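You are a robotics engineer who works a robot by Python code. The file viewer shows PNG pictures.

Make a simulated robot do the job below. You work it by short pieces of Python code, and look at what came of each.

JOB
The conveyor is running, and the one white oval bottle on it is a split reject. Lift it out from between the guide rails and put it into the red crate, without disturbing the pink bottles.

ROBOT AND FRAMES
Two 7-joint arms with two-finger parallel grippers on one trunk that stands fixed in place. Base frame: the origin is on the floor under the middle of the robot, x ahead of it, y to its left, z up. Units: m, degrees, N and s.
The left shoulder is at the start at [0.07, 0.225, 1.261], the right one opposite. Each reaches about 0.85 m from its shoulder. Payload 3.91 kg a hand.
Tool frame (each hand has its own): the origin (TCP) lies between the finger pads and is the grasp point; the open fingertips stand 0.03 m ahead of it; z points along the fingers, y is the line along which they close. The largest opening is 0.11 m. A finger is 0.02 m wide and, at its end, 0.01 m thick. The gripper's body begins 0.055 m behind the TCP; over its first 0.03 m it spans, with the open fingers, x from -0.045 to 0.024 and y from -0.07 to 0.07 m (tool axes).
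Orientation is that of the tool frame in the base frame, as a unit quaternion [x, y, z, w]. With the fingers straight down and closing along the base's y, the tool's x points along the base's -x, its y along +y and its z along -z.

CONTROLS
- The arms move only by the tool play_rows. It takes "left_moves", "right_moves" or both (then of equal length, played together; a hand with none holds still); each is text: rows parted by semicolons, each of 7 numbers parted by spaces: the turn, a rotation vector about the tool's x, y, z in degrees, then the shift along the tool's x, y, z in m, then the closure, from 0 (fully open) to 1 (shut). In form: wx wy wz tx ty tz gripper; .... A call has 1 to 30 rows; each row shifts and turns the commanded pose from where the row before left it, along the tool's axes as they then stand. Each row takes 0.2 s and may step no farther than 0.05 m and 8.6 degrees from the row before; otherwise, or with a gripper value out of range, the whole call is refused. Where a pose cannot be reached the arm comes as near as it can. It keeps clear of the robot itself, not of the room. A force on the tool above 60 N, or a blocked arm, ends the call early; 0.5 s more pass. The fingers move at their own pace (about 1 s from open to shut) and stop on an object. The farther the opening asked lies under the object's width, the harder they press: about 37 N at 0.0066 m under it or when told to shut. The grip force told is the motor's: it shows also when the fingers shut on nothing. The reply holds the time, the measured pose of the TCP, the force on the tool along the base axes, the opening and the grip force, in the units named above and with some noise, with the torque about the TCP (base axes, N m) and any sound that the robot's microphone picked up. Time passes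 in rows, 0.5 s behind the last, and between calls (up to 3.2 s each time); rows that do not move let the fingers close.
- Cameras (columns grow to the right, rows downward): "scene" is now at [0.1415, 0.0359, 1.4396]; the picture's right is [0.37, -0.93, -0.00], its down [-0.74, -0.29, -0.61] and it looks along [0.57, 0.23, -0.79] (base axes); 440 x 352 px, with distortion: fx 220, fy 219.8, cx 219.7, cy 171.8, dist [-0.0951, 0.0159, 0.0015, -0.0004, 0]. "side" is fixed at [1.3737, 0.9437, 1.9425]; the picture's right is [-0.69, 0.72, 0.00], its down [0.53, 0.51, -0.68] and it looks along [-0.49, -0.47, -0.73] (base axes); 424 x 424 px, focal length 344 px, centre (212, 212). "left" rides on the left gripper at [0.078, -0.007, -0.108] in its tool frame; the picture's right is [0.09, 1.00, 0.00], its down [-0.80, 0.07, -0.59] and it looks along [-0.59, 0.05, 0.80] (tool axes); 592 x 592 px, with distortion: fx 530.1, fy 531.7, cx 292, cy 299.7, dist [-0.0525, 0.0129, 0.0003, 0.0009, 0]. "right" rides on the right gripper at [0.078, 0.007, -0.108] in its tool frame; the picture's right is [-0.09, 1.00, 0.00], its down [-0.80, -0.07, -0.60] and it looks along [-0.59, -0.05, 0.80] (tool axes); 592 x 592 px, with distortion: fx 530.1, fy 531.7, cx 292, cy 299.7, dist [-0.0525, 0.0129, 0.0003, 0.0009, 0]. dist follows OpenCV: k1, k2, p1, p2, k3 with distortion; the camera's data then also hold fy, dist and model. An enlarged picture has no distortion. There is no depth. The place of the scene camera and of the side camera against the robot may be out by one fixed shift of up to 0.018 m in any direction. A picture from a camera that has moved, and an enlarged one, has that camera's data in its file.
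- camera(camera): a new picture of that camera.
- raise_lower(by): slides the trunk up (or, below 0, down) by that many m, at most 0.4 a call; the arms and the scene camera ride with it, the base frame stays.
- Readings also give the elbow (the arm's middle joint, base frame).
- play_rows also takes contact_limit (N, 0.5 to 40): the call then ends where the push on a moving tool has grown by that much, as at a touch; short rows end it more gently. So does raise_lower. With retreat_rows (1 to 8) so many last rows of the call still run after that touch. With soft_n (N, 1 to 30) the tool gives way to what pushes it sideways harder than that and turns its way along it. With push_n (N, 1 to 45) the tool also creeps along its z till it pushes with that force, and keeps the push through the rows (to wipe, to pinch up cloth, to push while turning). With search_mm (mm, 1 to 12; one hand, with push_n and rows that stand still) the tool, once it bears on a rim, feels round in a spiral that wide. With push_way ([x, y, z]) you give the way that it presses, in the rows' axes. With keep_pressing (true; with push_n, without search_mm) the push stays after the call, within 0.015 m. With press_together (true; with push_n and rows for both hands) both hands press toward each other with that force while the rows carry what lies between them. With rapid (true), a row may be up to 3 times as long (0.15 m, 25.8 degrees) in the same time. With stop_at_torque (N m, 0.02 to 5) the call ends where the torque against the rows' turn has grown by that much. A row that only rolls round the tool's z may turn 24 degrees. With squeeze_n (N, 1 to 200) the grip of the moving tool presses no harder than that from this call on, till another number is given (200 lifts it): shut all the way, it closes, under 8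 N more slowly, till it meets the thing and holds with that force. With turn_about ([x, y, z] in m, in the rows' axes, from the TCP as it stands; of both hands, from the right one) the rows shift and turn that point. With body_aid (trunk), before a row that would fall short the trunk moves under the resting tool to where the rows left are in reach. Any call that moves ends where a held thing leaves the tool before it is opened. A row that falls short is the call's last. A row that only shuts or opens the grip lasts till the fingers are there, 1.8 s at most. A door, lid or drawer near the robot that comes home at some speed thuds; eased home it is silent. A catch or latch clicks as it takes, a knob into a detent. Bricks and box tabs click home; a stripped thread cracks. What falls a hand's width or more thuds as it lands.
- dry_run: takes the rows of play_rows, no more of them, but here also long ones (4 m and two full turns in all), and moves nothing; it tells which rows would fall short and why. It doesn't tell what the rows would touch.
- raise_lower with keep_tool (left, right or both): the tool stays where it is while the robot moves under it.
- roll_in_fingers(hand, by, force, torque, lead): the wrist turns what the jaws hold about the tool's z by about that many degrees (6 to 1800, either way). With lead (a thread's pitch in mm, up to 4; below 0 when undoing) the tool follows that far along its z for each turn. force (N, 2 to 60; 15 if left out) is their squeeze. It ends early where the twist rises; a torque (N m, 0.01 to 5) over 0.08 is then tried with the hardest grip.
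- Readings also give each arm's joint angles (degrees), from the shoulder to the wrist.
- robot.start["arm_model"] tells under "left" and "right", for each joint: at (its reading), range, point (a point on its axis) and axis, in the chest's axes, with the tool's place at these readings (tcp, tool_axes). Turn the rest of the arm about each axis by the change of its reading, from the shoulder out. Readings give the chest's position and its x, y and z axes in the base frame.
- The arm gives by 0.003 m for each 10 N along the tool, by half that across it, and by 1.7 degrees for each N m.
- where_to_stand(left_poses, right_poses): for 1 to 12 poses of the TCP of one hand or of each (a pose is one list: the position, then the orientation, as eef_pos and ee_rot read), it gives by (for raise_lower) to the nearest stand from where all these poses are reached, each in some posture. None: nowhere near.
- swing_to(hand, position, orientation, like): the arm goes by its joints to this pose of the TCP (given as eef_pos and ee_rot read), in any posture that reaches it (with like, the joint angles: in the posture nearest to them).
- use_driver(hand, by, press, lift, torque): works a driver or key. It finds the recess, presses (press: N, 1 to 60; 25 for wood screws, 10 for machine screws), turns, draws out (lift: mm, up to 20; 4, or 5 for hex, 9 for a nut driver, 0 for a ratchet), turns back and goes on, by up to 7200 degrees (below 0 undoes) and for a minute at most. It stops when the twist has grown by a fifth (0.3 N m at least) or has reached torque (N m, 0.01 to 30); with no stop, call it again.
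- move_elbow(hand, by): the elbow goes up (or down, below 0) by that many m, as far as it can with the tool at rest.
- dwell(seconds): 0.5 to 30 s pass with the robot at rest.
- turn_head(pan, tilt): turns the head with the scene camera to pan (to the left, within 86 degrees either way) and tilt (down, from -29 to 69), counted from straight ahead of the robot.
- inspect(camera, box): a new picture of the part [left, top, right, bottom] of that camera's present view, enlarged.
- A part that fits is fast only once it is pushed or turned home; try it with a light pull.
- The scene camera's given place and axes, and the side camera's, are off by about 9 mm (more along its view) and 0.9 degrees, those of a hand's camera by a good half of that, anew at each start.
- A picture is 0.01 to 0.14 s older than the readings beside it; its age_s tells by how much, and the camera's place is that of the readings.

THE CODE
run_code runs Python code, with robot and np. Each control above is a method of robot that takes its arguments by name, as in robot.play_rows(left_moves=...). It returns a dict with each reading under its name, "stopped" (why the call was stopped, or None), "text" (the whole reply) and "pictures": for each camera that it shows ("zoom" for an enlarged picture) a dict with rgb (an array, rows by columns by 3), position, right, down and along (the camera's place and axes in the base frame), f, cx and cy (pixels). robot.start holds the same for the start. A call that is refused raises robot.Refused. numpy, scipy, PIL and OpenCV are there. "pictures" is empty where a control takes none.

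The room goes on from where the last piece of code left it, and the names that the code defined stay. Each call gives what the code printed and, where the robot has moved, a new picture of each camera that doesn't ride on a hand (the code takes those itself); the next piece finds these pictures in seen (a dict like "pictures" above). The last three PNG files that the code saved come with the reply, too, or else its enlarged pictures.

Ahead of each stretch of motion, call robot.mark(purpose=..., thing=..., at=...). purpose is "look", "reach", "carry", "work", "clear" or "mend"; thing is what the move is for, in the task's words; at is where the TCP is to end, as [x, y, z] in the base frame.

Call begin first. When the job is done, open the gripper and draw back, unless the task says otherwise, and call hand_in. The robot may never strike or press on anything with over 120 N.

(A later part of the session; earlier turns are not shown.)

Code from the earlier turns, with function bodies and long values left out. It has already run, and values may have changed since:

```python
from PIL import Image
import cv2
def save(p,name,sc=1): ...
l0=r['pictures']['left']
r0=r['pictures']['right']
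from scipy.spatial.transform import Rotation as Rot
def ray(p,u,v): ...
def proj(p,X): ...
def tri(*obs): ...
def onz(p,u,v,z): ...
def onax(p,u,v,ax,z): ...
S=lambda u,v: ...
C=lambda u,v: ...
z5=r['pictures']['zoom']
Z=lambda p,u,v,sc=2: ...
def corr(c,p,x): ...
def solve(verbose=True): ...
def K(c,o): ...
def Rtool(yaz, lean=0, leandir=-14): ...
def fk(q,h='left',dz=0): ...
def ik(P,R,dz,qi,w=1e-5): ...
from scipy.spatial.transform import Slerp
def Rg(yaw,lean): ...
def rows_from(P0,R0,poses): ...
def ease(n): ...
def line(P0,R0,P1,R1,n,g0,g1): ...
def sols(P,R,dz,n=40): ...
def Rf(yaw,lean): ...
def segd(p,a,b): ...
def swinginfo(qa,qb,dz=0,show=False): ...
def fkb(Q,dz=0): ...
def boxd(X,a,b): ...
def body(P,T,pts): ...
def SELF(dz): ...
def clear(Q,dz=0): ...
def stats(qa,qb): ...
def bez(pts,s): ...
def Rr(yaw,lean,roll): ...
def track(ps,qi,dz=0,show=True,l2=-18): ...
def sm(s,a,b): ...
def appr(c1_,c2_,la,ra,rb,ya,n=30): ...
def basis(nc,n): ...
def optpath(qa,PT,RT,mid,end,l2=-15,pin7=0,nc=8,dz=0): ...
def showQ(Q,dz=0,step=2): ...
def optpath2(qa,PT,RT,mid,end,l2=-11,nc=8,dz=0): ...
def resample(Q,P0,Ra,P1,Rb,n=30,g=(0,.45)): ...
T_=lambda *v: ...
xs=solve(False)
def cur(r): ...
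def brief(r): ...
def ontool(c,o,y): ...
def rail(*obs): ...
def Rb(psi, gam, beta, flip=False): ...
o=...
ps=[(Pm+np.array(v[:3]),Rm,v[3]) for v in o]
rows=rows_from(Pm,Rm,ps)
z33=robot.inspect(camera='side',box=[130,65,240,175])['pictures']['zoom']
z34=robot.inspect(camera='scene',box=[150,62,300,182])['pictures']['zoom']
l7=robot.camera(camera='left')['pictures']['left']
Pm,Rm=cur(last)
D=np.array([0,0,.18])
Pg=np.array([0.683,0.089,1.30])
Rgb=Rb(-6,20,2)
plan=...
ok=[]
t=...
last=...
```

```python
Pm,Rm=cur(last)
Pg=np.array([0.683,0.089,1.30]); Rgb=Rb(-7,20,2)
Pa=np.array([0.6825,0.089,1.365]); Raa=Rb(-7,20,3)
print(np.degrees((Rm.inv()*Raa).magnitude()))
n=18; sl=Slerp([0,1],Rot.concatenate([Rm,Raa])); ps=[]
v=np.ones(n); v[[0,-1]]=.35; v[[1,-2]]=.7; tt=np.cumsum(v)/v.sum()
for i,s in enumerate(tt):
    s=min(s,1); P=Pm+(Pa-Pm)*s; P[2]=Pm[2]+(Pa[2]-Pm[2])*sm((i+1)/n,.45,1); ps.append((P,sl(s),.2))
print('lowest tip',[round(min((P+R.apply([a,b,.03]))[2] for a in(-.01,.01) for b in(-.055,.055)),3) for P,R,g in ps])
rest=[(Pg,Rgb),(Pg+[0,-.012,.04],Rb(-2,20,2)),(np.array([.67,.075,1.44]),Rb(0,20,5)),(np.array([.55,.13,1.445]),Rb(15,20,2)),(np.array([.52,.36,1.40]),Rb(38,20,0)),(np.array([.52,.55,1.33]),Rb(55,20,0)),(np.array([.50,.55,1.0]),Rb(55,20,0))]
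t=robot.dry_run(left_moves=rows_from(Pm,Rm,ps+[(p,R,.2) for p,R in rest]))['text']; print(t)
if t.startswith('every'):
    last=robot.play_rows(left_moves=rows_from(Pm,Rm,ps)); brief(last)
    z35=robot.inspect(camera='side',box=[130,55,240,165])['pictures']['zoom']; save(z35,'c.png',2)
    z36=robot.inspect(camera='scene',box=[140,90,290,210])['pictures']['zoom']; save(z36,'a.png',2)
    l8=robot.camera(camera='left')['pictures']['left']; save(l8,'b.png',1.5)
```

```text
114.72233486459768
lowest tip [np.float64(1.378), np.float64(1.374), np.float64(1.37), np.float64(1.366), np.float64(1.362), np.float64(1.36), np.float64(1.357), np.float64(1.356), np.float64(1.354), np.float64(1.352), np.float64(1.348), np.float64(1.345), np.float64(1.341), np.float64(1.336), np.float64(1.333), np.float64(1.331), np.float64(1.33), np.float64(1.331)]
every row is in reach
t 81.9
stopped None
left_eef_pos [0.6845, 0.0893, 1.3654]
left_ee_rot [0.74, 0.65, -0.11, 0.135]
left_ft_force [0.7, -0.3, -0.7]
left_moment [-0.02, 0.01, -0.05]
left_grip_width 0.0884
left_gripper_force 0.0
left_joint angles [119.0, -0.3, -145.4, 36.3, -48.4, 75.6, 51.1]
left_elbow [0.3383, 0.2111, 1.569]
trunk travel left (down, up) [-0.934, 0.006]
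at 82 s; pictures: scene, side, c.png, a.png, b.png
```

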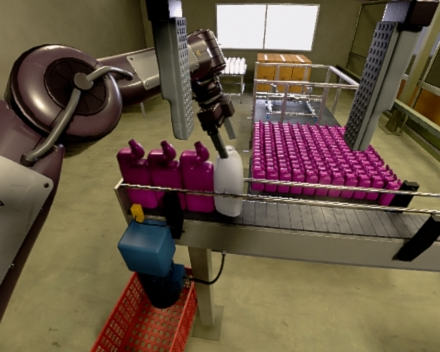

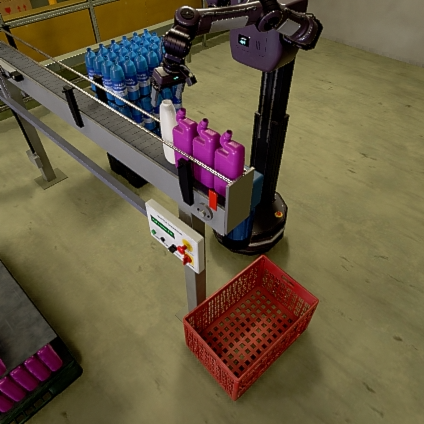

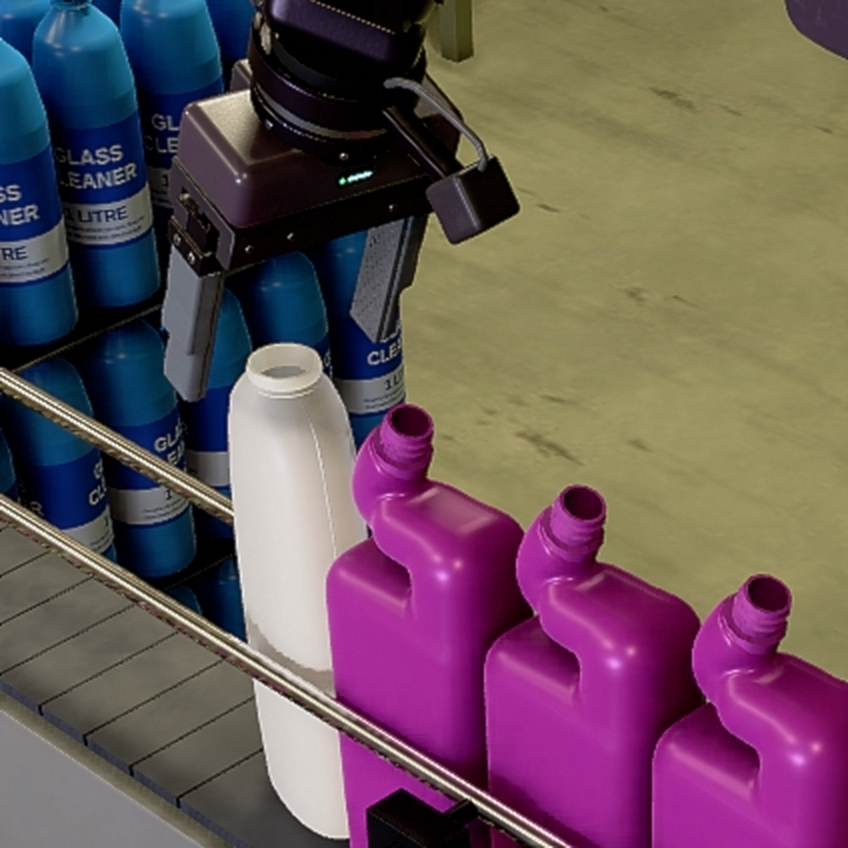

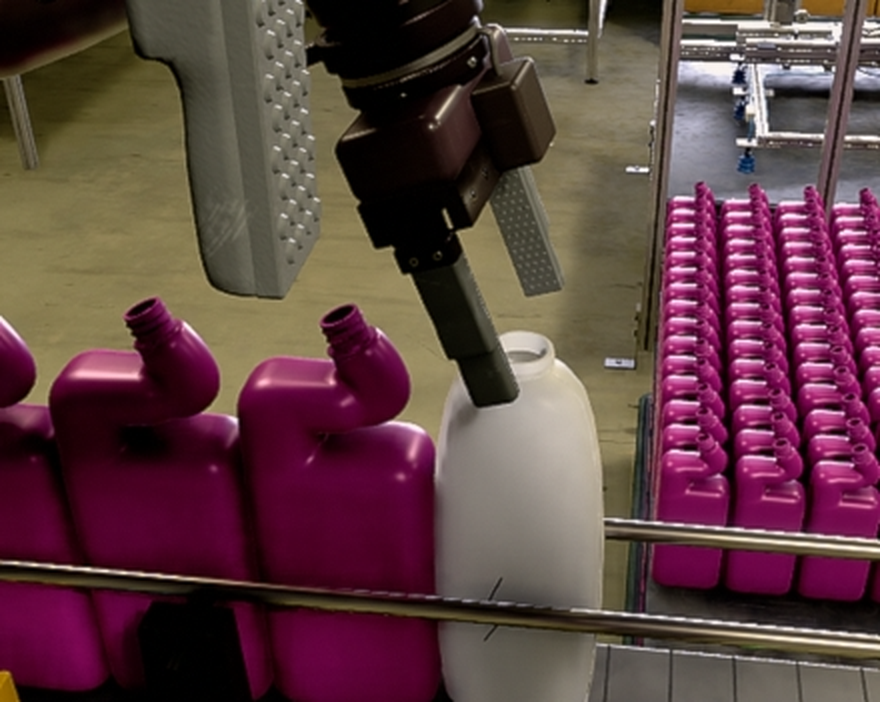

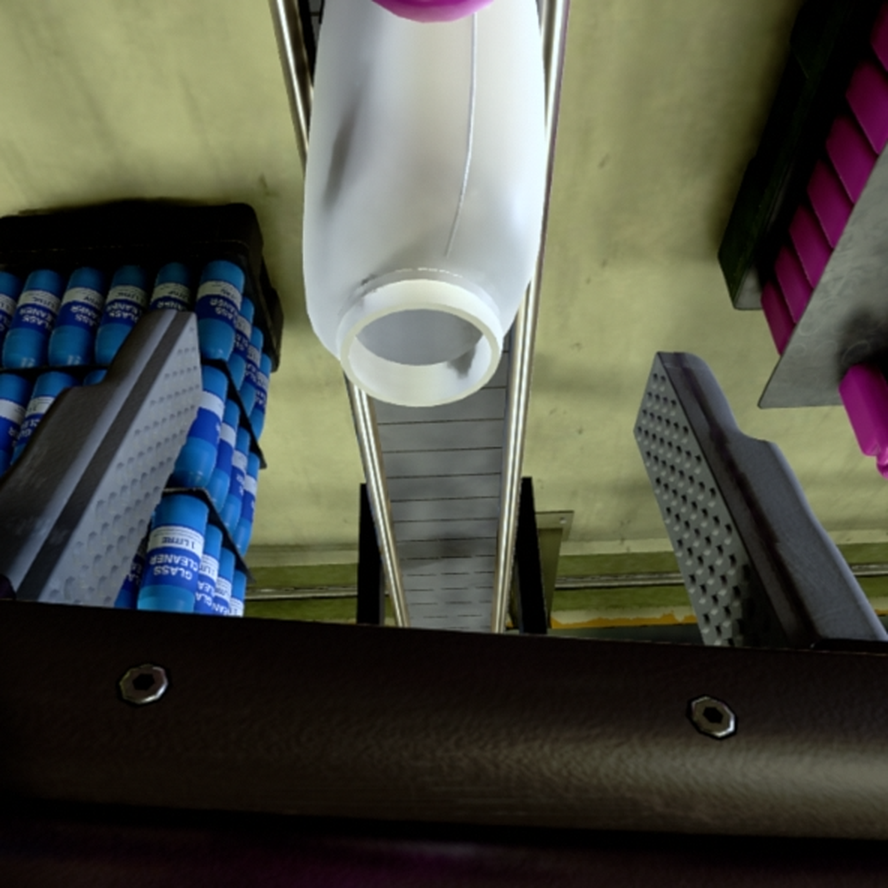

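```python
Pm,Rm=cur(last)
Pg=np.array([0.683,0.088,1.30])
robot.mark(purpose='reach',thing='white oval bottle',at=[float(v) for v in Pg])
ps=line(Pm,Rm,Pg,Rgb,8,.2,.3)
last=robot.play_rows(left_moves=rows_from(Pm,Rm,ps),contact_limit=3); brief(last)
z35=robot.inspect(camera='side',box=[130,55,240,165])['pictures']['zoom']; save(z35,'c.png',2)
z36=robot.inspect(camera='scene',box=[140,90,290,210])['pictures']['zoom']; save(z36,'a.png',2)
l8=robot.camera(camera='left')['pictures']['left']; save(l8,'b.png',1.5)
```

```text
t 85.7
stopped None
left_eef_pos [0.6803, 0.0878, 1.3014]
left_ee_rot [0.74, 0.65, -0.118, 0.125]
left_ft_force [0.0, 0.2, -0.3]
left_moment [-0.03, 0.01, 0.0]
left_grip_width 0.0794
left_gripper_force 0.0
left_joint angles [113.3, 1.5, -140.5, 38.5, -51.2, 67.7, 47.7]
left_elbow [0.3528, 0.2215, 1.544]
trunk travel left (down, up) [-0.934, 0.006]
at 86 s; pictures: scene, side, c.png, a.png, b.png
```

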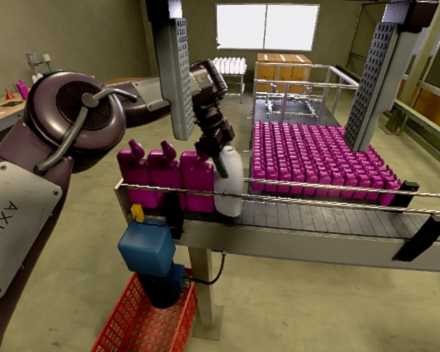

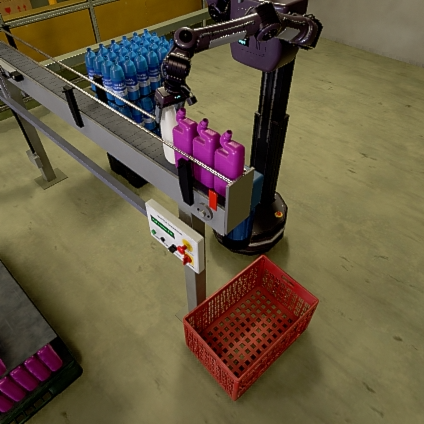

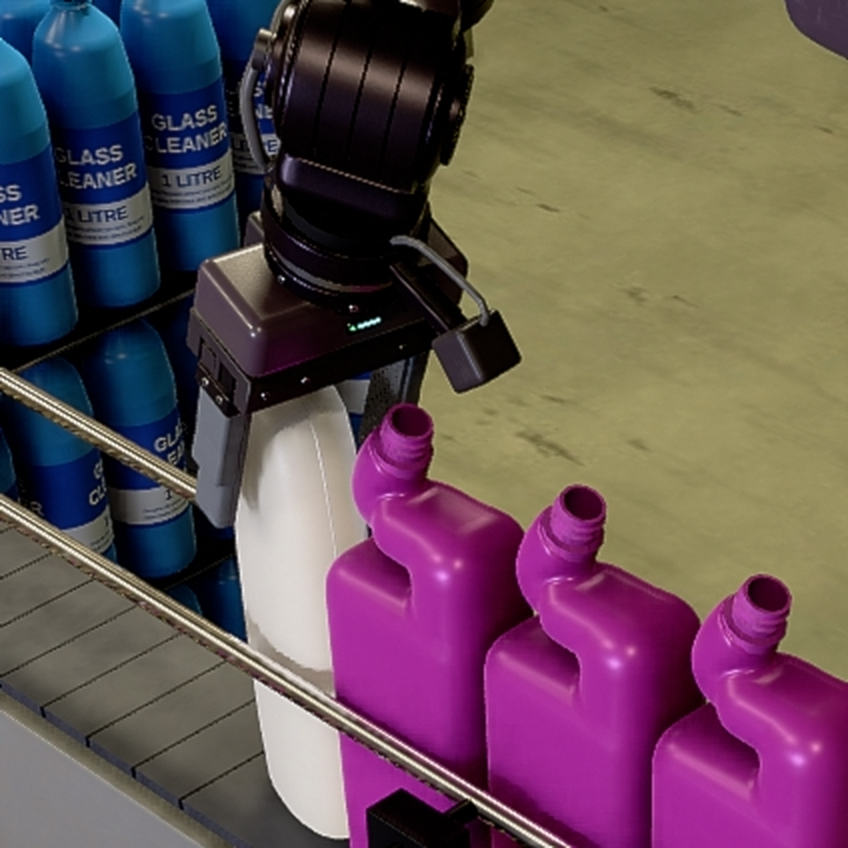

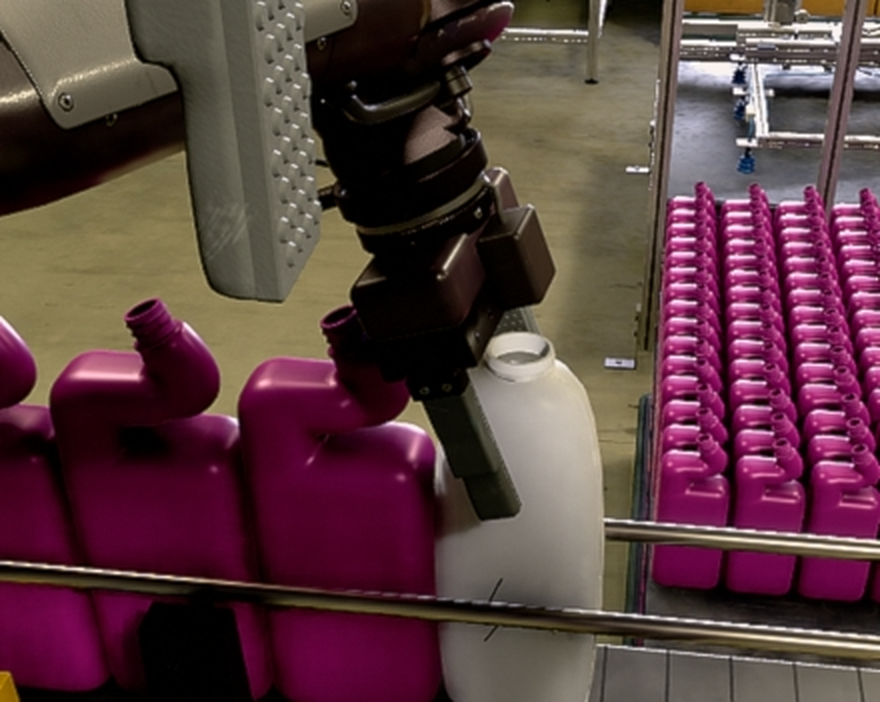

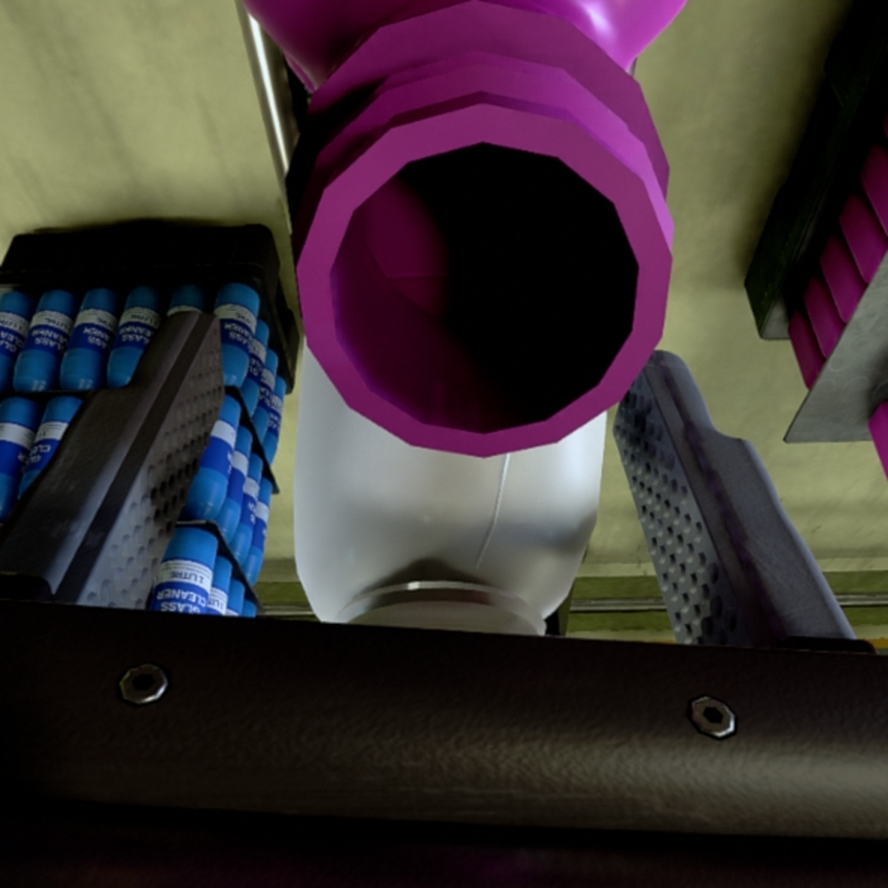

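```python
Pm,Rm=cur(last)
ps=[(Pm+[.0035,-.001,0],Rm,.35),(Pm+[.0035,-.001,0],Rm,1)]
last=robot.play_rows(left_moves=rows_from(Pm,Rm,ps),squeeze_n=25); brief(last)
z35=robot.inspect(camera='side',box=[130,60,240,170])['pictures']['zoom']; save(z35,'c.png',2)
z36=robot.inspect(camera='scene',box=[150,105,300,225])['pictures']['zoom']; save(z36,'a.png',2)
l9=robot.camera(camera='left')['pictures']['left']; save(l9,'b.png',1.5)
```

```text
t 87.8
stopped None
left_eef_pos [0.6841, 0.0862, 1.3001]
left_ee_rot [0.742, 0.649, -0.116, 0.124]
left_ft_force [-0.1, -0.7, 2.2]
left_moment [-0.05, -0.02, -0.04]
left_grip_width 0.049
left_gripper_force 19.6
left_joint angles [112.7, 0.6, -141.5, 36.8, -50.6, 68.8, 48.0]
left_elbow [0.3544, 0.2172, 1.5411]
trunk travel left (down, up) [-0.934, 0.006]
at 88 s; pictures: scene, side, c.png, a.png, b.png
```

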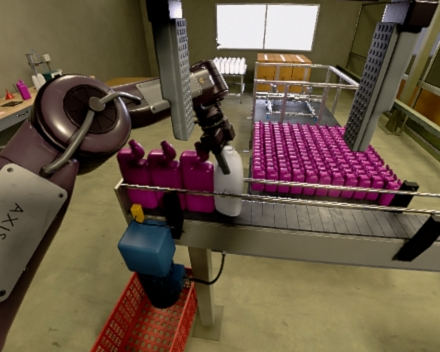

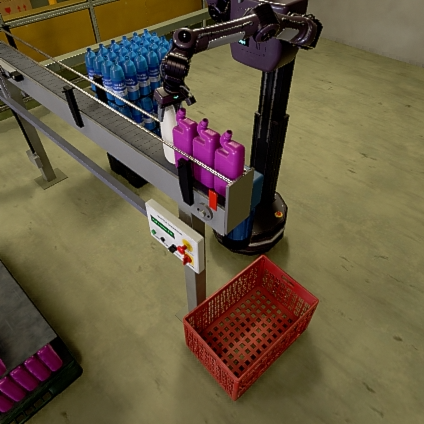

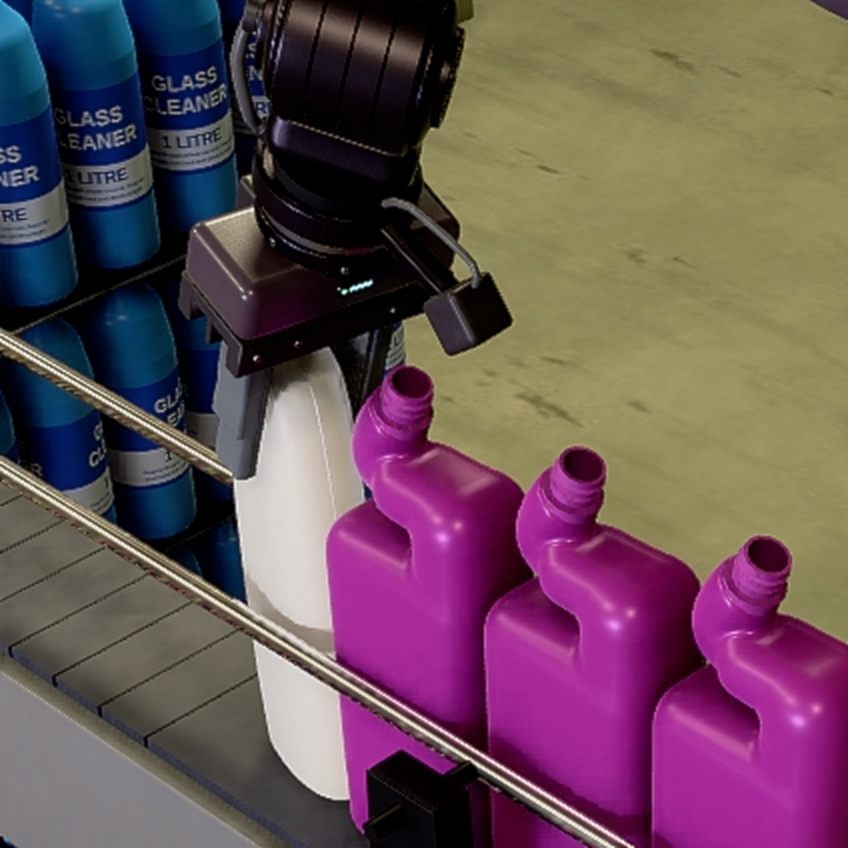

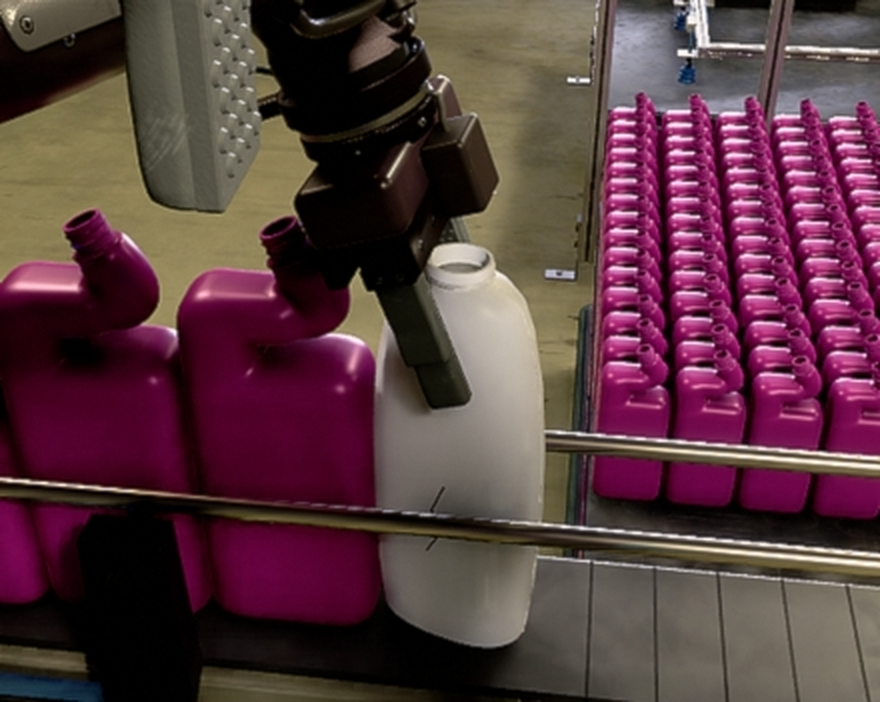

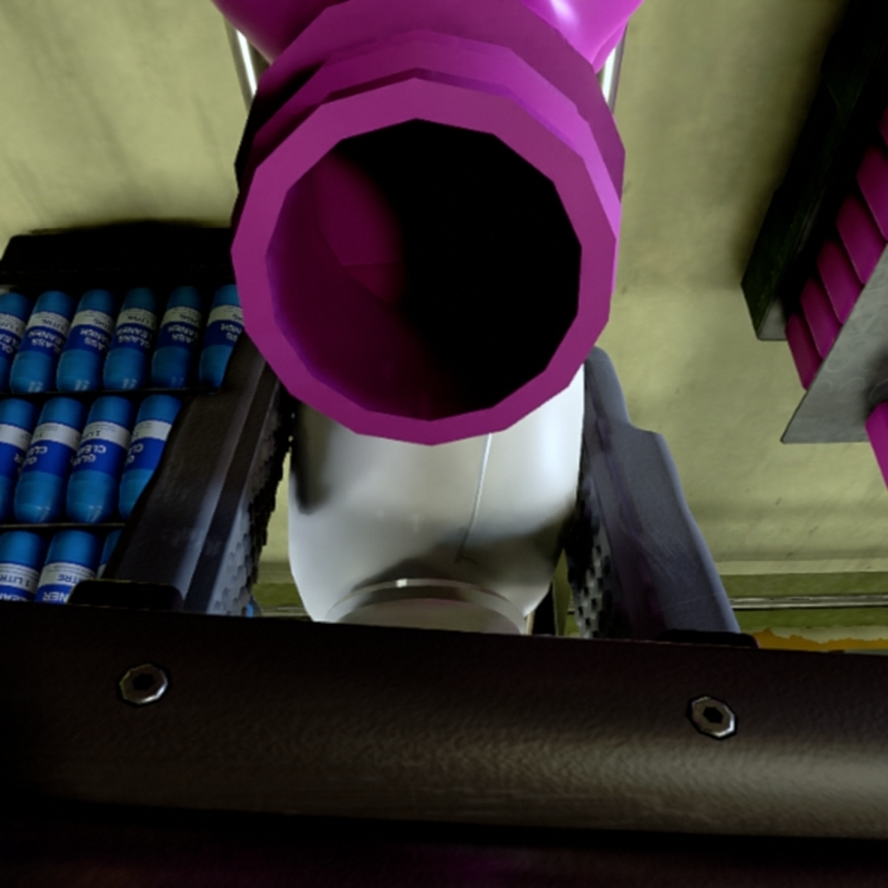

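```python
Pm,Rm=cur(last); Pgrip,Rgrip=Pm.copy(),Rm
PD=np.array([0.51,0.55,0.215])
robot.mark(purpose='carry',thing='white oval bottle',at=[float(v) for v in PD])
ps=line(Pm,Rm,Pm+[0,-.005,.02],Rot.from_rotvec([0,0,np.radians(3)])*Rm,5,1,1)
last=robot.play_rows(left_moves=rows_from(Pm,Rm,ps)); brief(last)
z37=robot.inspect(camera='side',box=[130,60,240,170])['pictures']['zoom']; save(z37,'c.png',2)
z38=robot.inspect(camera='scene',box=[150,105,300,225])['pictures']['zoom']; save(z38,'a.png',2)
l10=robot.camera(camera='left')['pictures']['left']; save(l10,'b.png',1.5)
```

```text
t 89.2
stopped None
left_eef_pos [0.6847, 0.0808, 1.3199]
left_ee_rot [0.725, 0.667, -0.113, 0.126]
left_ft_force [-0.3, 0.2, 0.0]
left_moment [0.01, -0.01, -0.01]
left_grip_width 0.0481
left_gripper_force 19.9
left_joint angles [114.0, -0.8, -142.1, 35.1, -51.9, 70.4, 50.4]
left_elbow [0.3493, 0.2079, 1.5462]
trunk travel left (down, up) [-0.934, 0.006]
at 90 s; pictures: scene, side, c.png, a.png, b.png
```

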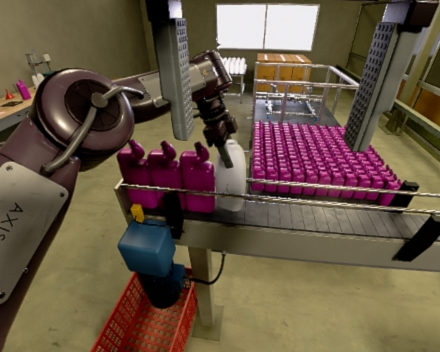

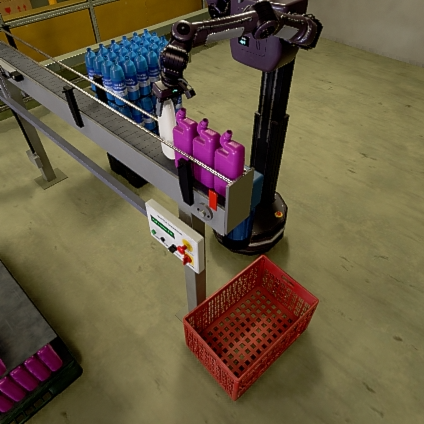

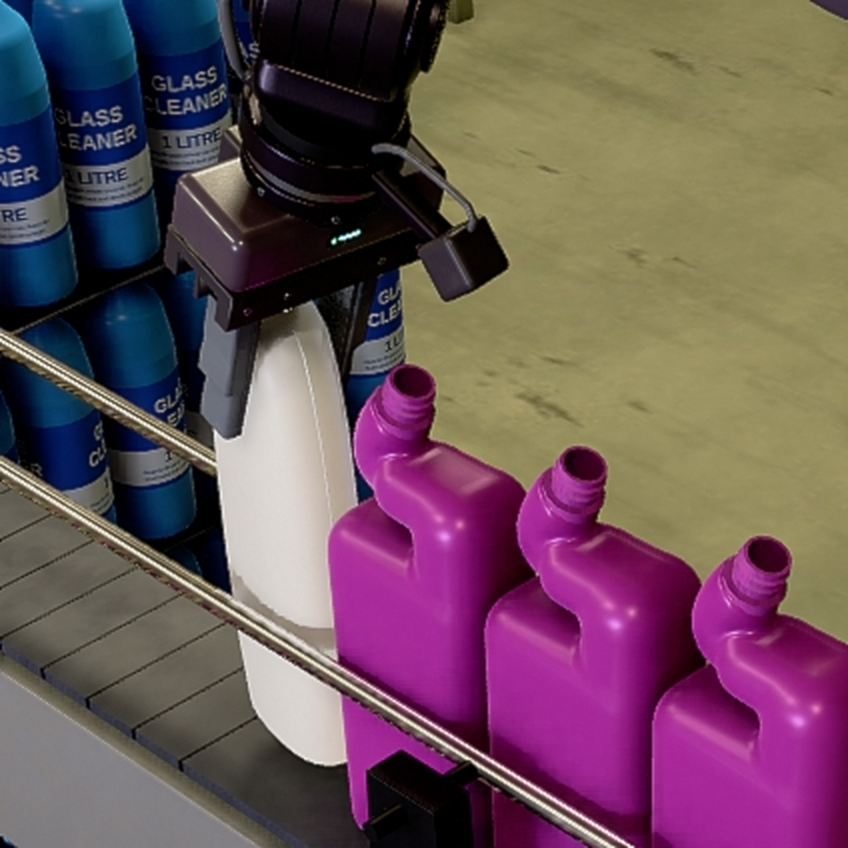

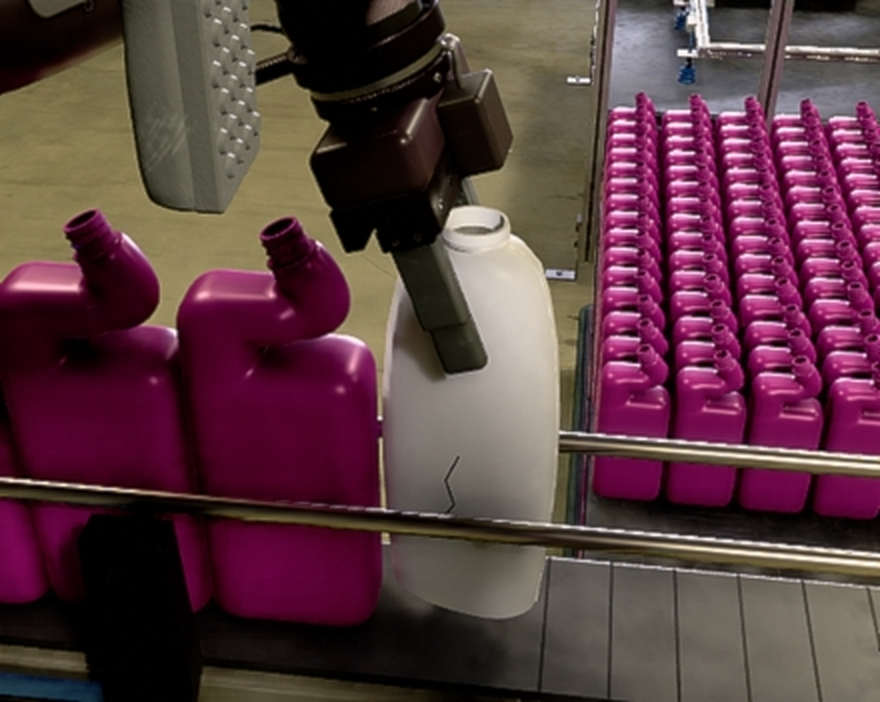

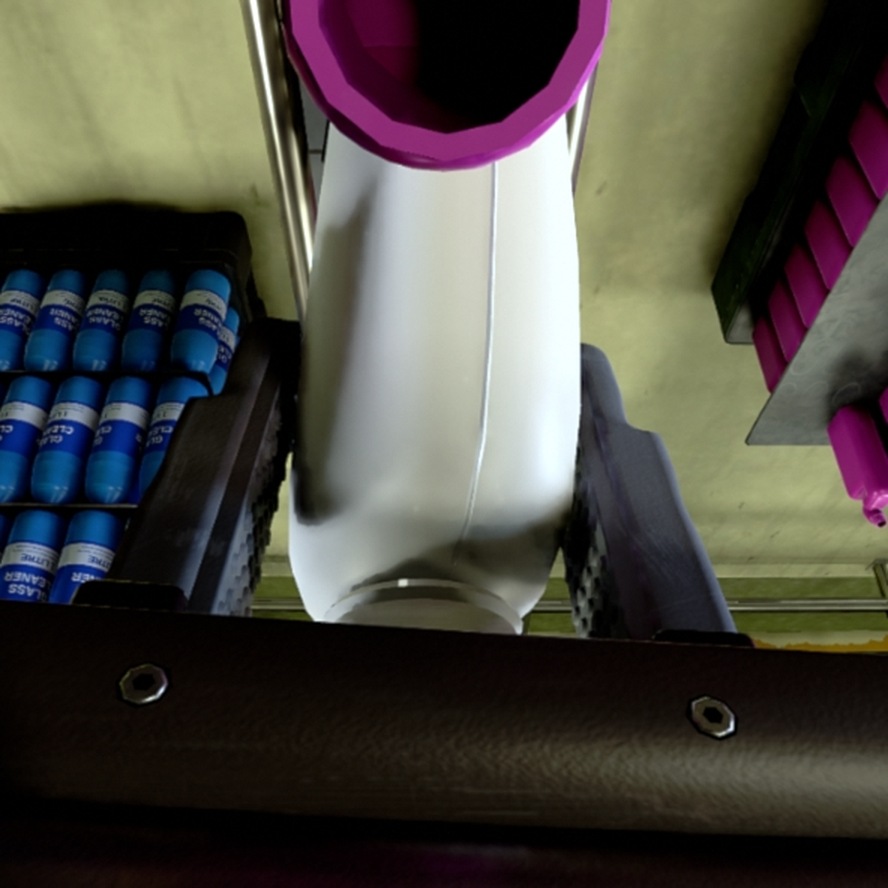

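```python
Pm,Rm=cur(last); qn=np.array(last['left_joint angles'])
l11=robot.camera(camera='left')['pictures']['left']
def shift(a,b,box=(215,330,365,412)):
    f=lambda p:cv2.cvtColor(p['rgb'],cv2.COLOR_RGB2GRAY)[box[1]:box[3],box[0]:box[2]].astype(np.float32)
    W=np.eye(2,3,dtype=np.float32); c,W=cv2.findTransformECC(f(a),f(b),W,cv2.MOTION_TRANSLATION,(3,100,1e-6)); return round(c,3),W[:,2]
print('px shift',shift(l9,l10),shift(l10,l11))
bB=Rgrip.inv().apply(np.array([.6837,.082,1.097])-Pgrip); bU=Rgrip.inv().apply([0,0,1.])
def Rc_(yaw,tilt): return Rot.from_rotvec([0,-np.radians(tilt),0])*Rot.from_rotvec([0,0,np.radians(yaw)])*Rgrip
from scipy.interpolate import PchipInterpolator
#      row, x, y, z, yaw, tilt
W=np.array([[0,*Pm,3,0],[2,.684,.078,1.335,6,.4],[5,.679,.075,1.385,9,1.7],[8,.672,.075,1.432,10,3],[10,.645,.078,1.446,12,3],[13,.58,.11,1.448,18,1.5],[16,.542,.19,1.445,28,0],[20,.53,.34,1.425,42,0],[24,.53,.49,1.385,55,0],[27,.53,.545,1.31,61,0],[30,.53,.555,1.25,62,0]])
def mk(W,g=1):
    f=PchipInterpolator(W[:,0],W[:,1:]); return [(v[:3],Rc_(v[3],v[4]),g) for v in f(np.arange(1,int(W[-1,0])+1))]
ps=mk(W)
for P,R,g in ps:
    B=P+R.apply(bB); U=R.apply(bU); print(P,'bottom',B,'x at rail',round((B+U*(1.197-B[2])/U[2])[0],4))
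rows=rows_from(Pm,Rm,ps); M=np.array([[float(v) for v in r.split()] for r in rows.split(';')]); print(np.linalg.norm(M[:,:3],axis=1).max(),np.linalg.norm(M[:,3:6],axis=1).round(3))
print(robot.dry_run(left_moves=rows)['text'])
print(robot.dry_run(left_moves=rows_from(Pm,Rm,ps[1:]+[(np.array([.51,.555,1.0]),Rc_(62,0),1)]))['text'])
```

```text
px shift (0.945, array([ 1.4708, -0.9459], dtype=float32)) (0.988, array([ 0.1022, -0.2509], dtype=float32))
[0.6845 0.0793 1.3259] bottom [0.685  0.0751 1.1228] x at rail 0.6848
[0.684 0.078 1.335] bottom [0.6855 0.0738 1.1319] x at rail 0.685
[0.6829 0.0767 1.3489] bottom [0.6857 0.0725 1.1458] x at rail 0.685
[0.681  0.0755 1.3671] bottom [0.6856 0.0713 1.1641] x at rail 0.6849
[0.679 0.075 1.385] bottom [0.6853 0.0708 1.182 ] x at rail 0.6848
[0.6772 0.075  1.4023] bottom [0.6854 0.0708 1.1993] x at rail 0.6855
[0.6752 0.075  1.4192] bottom [0.6853 0.0708 1.2164] x at rail 0.6863
[0.672 0.075 1.432] bottom [0.683  0.0708 1.2292] x at rail 0.6847
[0.6616 0.0759 1.441 ] bottom [0.6726 0.0717 1.2382] x at rail 0.6747
[0.645 0.078 1.446] bottom [0.6561 0.0738 1.2432] x at rail 0.6585
[0.6244 0.084  1.4471] bottom [0.6347 0.0798 1.2442] x at rail 0.6369
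[0.6003 0.0955 1.4478] bottom [0.6085 0.0913 1.2448] x at rail 0.6103
[0.58  0.11  1.448] bottom [0.5862 0.1059 1.245 ] x at rail 0.5875
[0.5642 0.1306 1.4476] bottom [0.5684 0.1266 1.2445] x at rail 0.5692
[0.5505 0.1589 1.4465] bottom [0.5529 0.1549 1.2434] x at rail 0.5531
[0.542 0.19  1.445] bottom [0.5436 0.1861 1.2419] x at rail 0.5436
[0.5373 0.2238 1.4422] bottom [0.5392 0.22   1.2391] x at rail 0.5392
[0.5335 0.2617 1.4375] bottom [0.5356 0.258  1.2344] x at rail 0.5356
[0.5309 0.3013 1.4316] bottom [0.5332 0.2977 1.2285] x at rail 0.5332
[0.53  0.34  1.425] bottom [0.5325 0.3366 1.2219] x at rail 0.5325
[0.53   0.38   1.4177] bottom [0.5327 0.3768 1.2146] x at rail 0.5327
[0.53   0.4216 1.409 ] bottom [0.5329 0.4186 1.2059] x at rail 0.5329
[0.53   0.46   1.3982] bottom [0.5331 0.4571 1.1951] x at rail 0.5331
[0.53  0.49  1.385] bottom [0.5332 0.4873 1.1819] x at rail 0.5332
[0.53   0.5138 1.364 ] bottom [0.5333 0.5112 1.1609] x at rail 0.5333
[0.53   0.5336 1.3361] bottom [0.5334 0.5312 1.133 ] x at rail 0.5334
[0.53  0.545 1.31 ] bottom [0.5335 0.5426 1.1069] x at rail 0.5335
[0.53   0.5501 1.2885] bottom [0.5335 0.5477 1.0854] x at rail 0.5335
[0.53   0.5537 1.2684] bottom [0.5335 0.5513 1.0653] x at rail 0.5335
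[0.53  0.555 1.25 ] bottom [0.5335 0.5527 1.0469] x at rail 0.5335
3.563725914278482 [0.006 0.009 0.014 0.018 0.018 0.017 0.017 0.013 0.014 0.017 0.021 0.027
 0.025 0.026 0.031 0.032 0.034 0.038 0.04  0.039 0.041 0.043 0.04  0.033
 0.032 0.034 0.028 0.022 0.02  0.018]
every row is in reach
every row is in reach
at 90 s; pictures: scene, side
```

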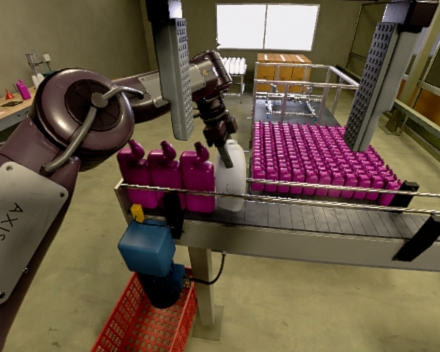

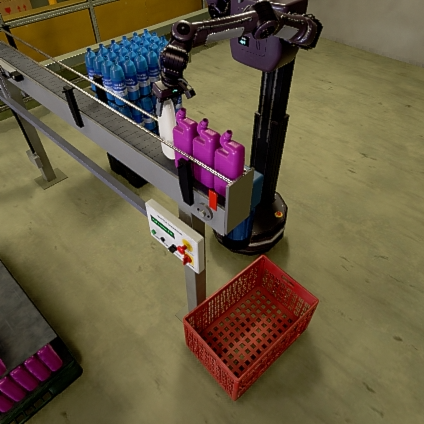

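```python
last=robot.play_rows(left_moves=rows); brief(last)
l12=robot.camera(camera='left')['pictures']['left']; save(l12,'b.png',1.5)
try: print(shift(l11,l12))
except Exception as e: print(e)
z39=robot.inspect(camera='side',box=[140,20,370,250])['pictures']['zoom']; save(z39,'c.png',2)
```

```text
t 97.0
stopped None
left_eef_pos [0.5279, 0.5555, 1.2498]
left_ee_rot [0.301, 0.938, -0.038, 0.165]
left_ft_force [-0.8, 0.7, -0.8]
left_moment [-0.02, 0.03, -0.01]
left_grip_width 0.0478
left_gripper_force 19.4
left_joint angles [127.3, 70.0, -131.8, 65.9, -72.5, 25.0, 51.4]
left_elbow [0.1706, 0.5023, 1.5015]
trunk travel left (down, up) [-0.934, 0.006]
OpenCV(4.12.0) /io/opencv/modules/video/src/ecc.cpp:589: error: (-7:Iterations do not converge) The algorithm stopped before its convergence. The correlation is going to be minimized. Images may be uncorrelated or non-overlapped in function 'findTransformECC'
at 97 s; pictures: scene, side, b.png, c.png
```

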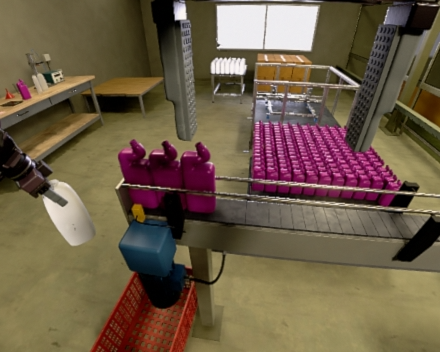

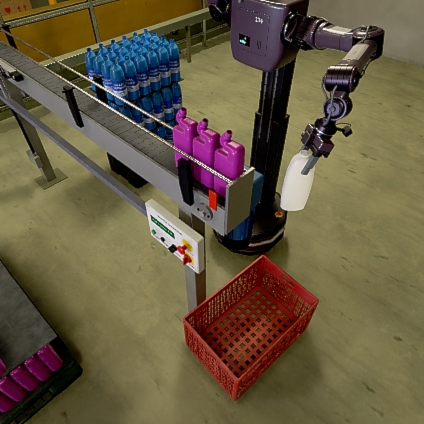

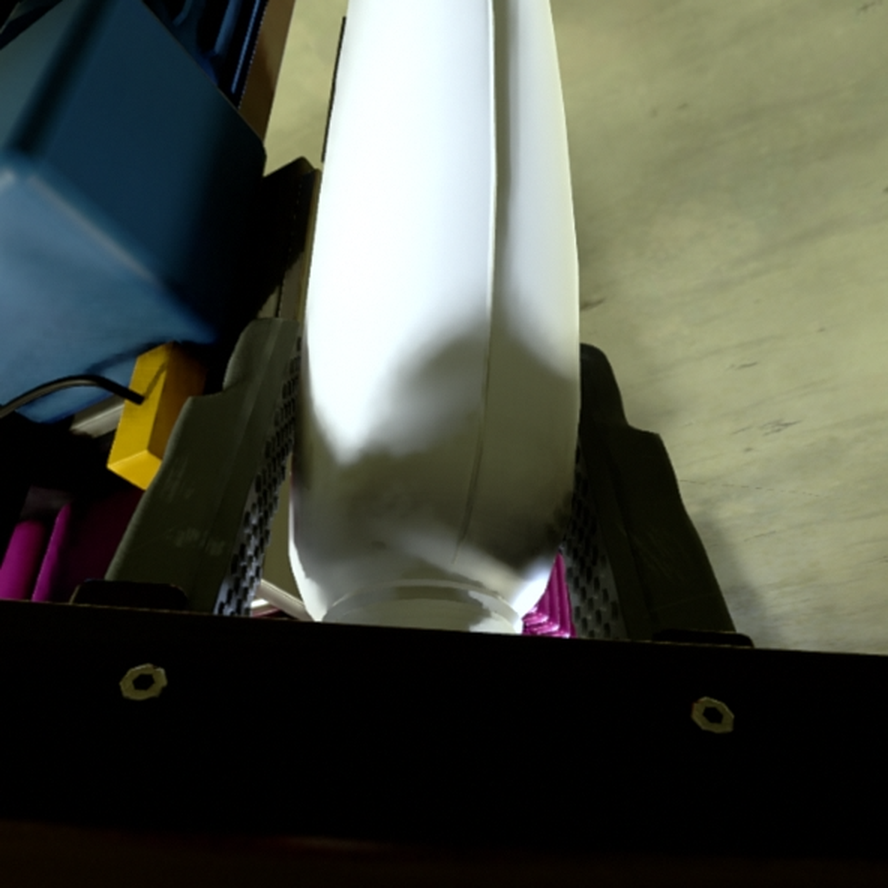

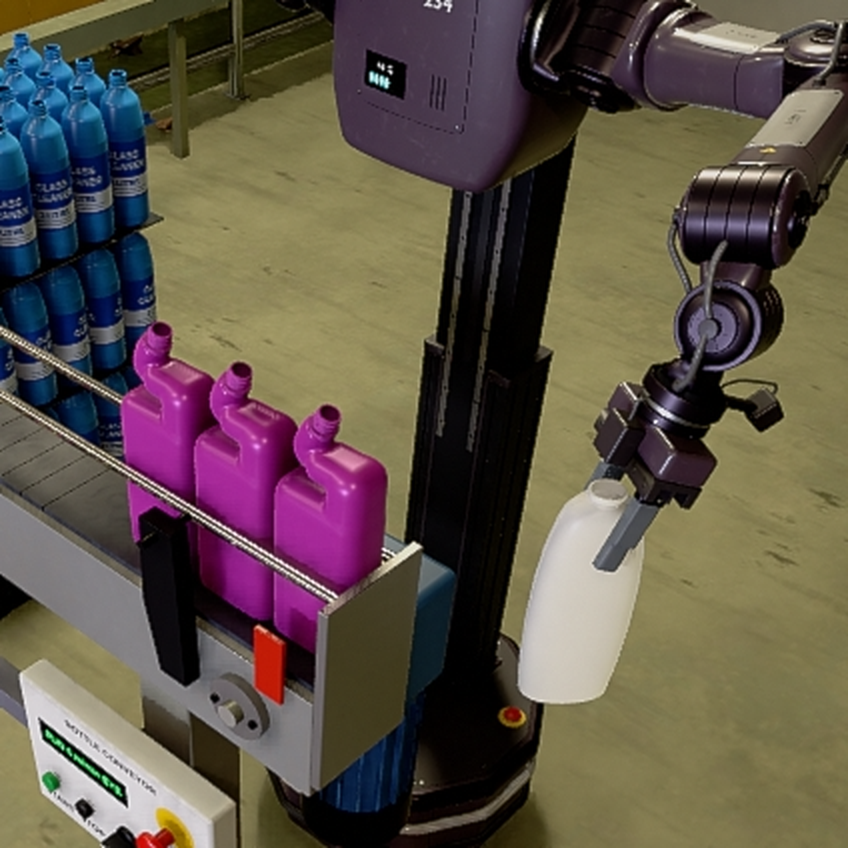

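```python
pal=onz(*K('side',S(345,468)),0); print('pallet corner',pal)
cab=tri(K('left',(l0,160,134)),K('right',(r0,460,185))); print('cable gland',cab)
Pm,Rm=cur(last); B=Pm+Rm.apply(bB); print(B,Rm.apply(bU),(proj(corr('side',z39,xs),[B,B+Rm.apply(bU)*.2363])+.5)*2-.5)
if pal[1]<-0.45 and cab[0][0]>0.48:
    last=robot.raise_lower(by=-0.4); brief(last)
    if last['stopped'] is None:
        last=robot.raise_lower(by=-0.4); brief(last)
    z40=robot.inspect(camera='side',box=[170,215,350,405])['pictures']['zoom']; save(z40,'c.png',2)
    l13=robot.camera(camera='left')['pictures']['left']; save(l13,'b.png',1.5)
```

```text
pallet corner [ 0.2584 -0.9553 -0.    ]
cable gland (array([0.552 , 0.2154, 0.8491]), [0.0001, 0.0001])
[0.5307 0.5523 1.0467] [0.0033 0.0042 1.    ] [[560.7733 683.1509]
 [609.2395 488.6048]]
t 104.9
stopped None
left_eef_pos [0.5271, 0.5533, 0.8505]
left_ee_rot [0.298, 0.939, -0.038, 0.166]
left_ft_force [-0.3, 0.1, -0.3]
left_moment [-0.02, -0.02, 0.01]
left_grip_width 0.0478
left_gripper_force 19.4
left_joint angles [126.7, 70.2, -130.5, 65.8, -73.1, 24.4, 51.7]
left_elbow [0.1722, 0.4993, 1.0963]
trunk travel left (down, up) [-0.534, 0.406]
t 110.2
stopped None
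left_eef_pos [0.5279, 0.554, 0.4505]
left_ee_rot [0.298, 0.939, -0.038, 0.166]
left_ft_force [0.2, -0.1, -0.1]
left_moment [0.01, 0.01, -0.02]
left_grip_width 0.0478
left_gripper_force 19.2
left_joint angles [126.0, 70.0, -129.9, 65.3, -73.1, 24.5, 51.4]
left_elbow [0.1708, 0.5028, 0.6998]
trunk travel left (down, up) [-0.134, 0.806]
at 111 s; pictures: scene, side, c.png, b.png
```

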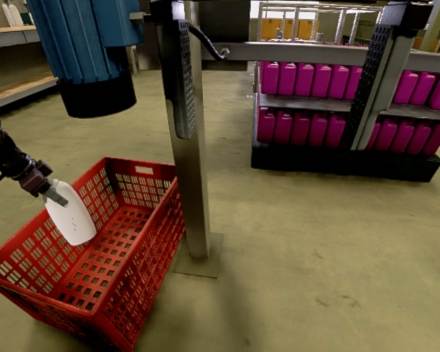

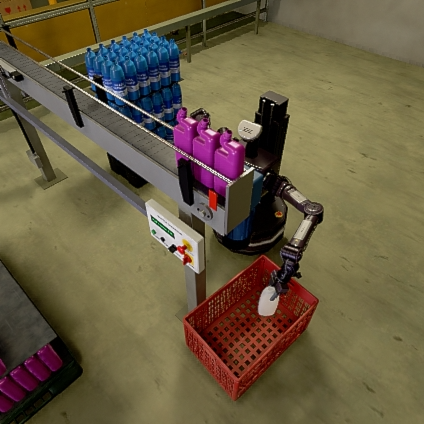

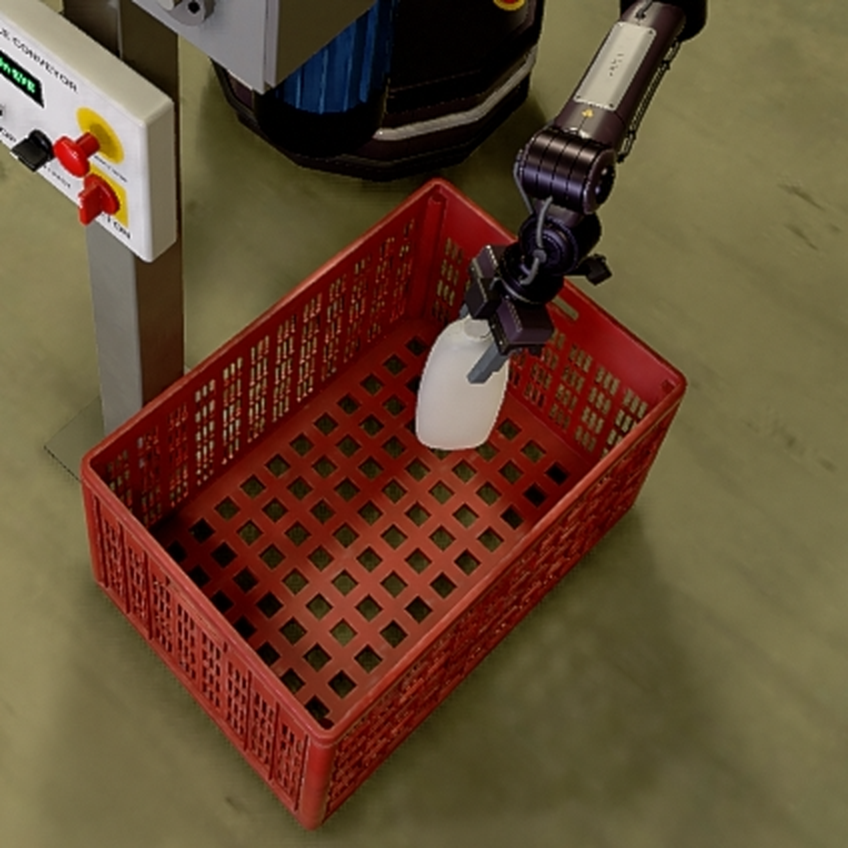

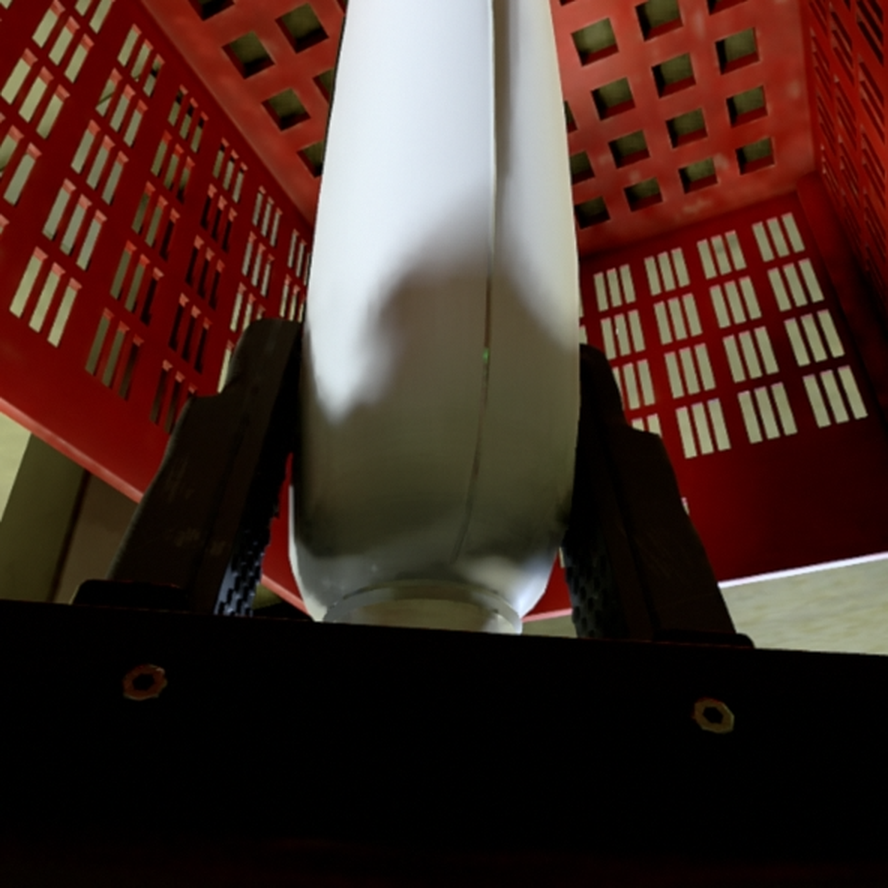

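```python
Pm,Rm=cur(last); B=Pm+Rm.apply(bB); U=Rm.apply(bU)
def over(c,z,pts,name,sc=2):
    im=cv2.resize(z['rgb'],None,fx=sc,fy=sc,interpolation=cv2.INTER_CUBIC)
    for u,v in (proj(corr(c,z,xs),pts)+.5)*sc-.5: cv2.circle(im,(int(round(u)),int(round(v))),2,(0,255,0),-1)
    Image.fromarray(im).save(name)
ey=Rm.apply([0,1,0]); ey-=U*(ey@U); ey/=np.linalg.norm(ey); ey=Rot.from_rotvec(U*np.radians(-12)).apply(ey); ex=np.cross(ey,U)
ring=lambda h,a,b:[B+U*h+ex*a*np.cos(t)+ey*b*np.sin(t) for t in np.linspace(0,2*np.pi,24)]
pts=ring(0,.036,.022)+ring(.2363,.016,.016)
z41=robot.inspect(camera='side',box=[232,262,304,334])['pictures']['zoom']; over('side',z41,pts,'a.png')
z42=robot.inspect(camera='scene',box=[15,165,135,261])['pictures']['zoom']; over('scene',z42,pts,'b.png')
# top view of the crate floor, 1 px = 0.5 mm, x 0.35..0.75 to the right, y 0.72..0.32 down
gx,gy=np.meshgrid(np.linspace(.35,.75,801),np.linspace(.72,.32,801))
uv=proj(corr('side',z5,xs),np.stack([gx.ravel(),gy.ravel(),np.full(gx.size,.012)],1)).reshape(801,801,2).astype(np.float32)
im=cv2.remap(z5['rgb'],uv[...,0],uv[...,1],cv2.INTER_CUBIC); cv2.circle(im,(int((B[0]-.35)*2000),int((.72-B[1])*2000)),4,(0,255,0),-1); Image.fromarray(im).save('c.png')
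print(B,U,ex)
```

```text
[0.531  0.5505 0.2474] [0.002  0.0058 1.    ] [ 0.6827 -0.7307  0.0029]
at 114 s; pictures: a.png, b.png, c.png
```

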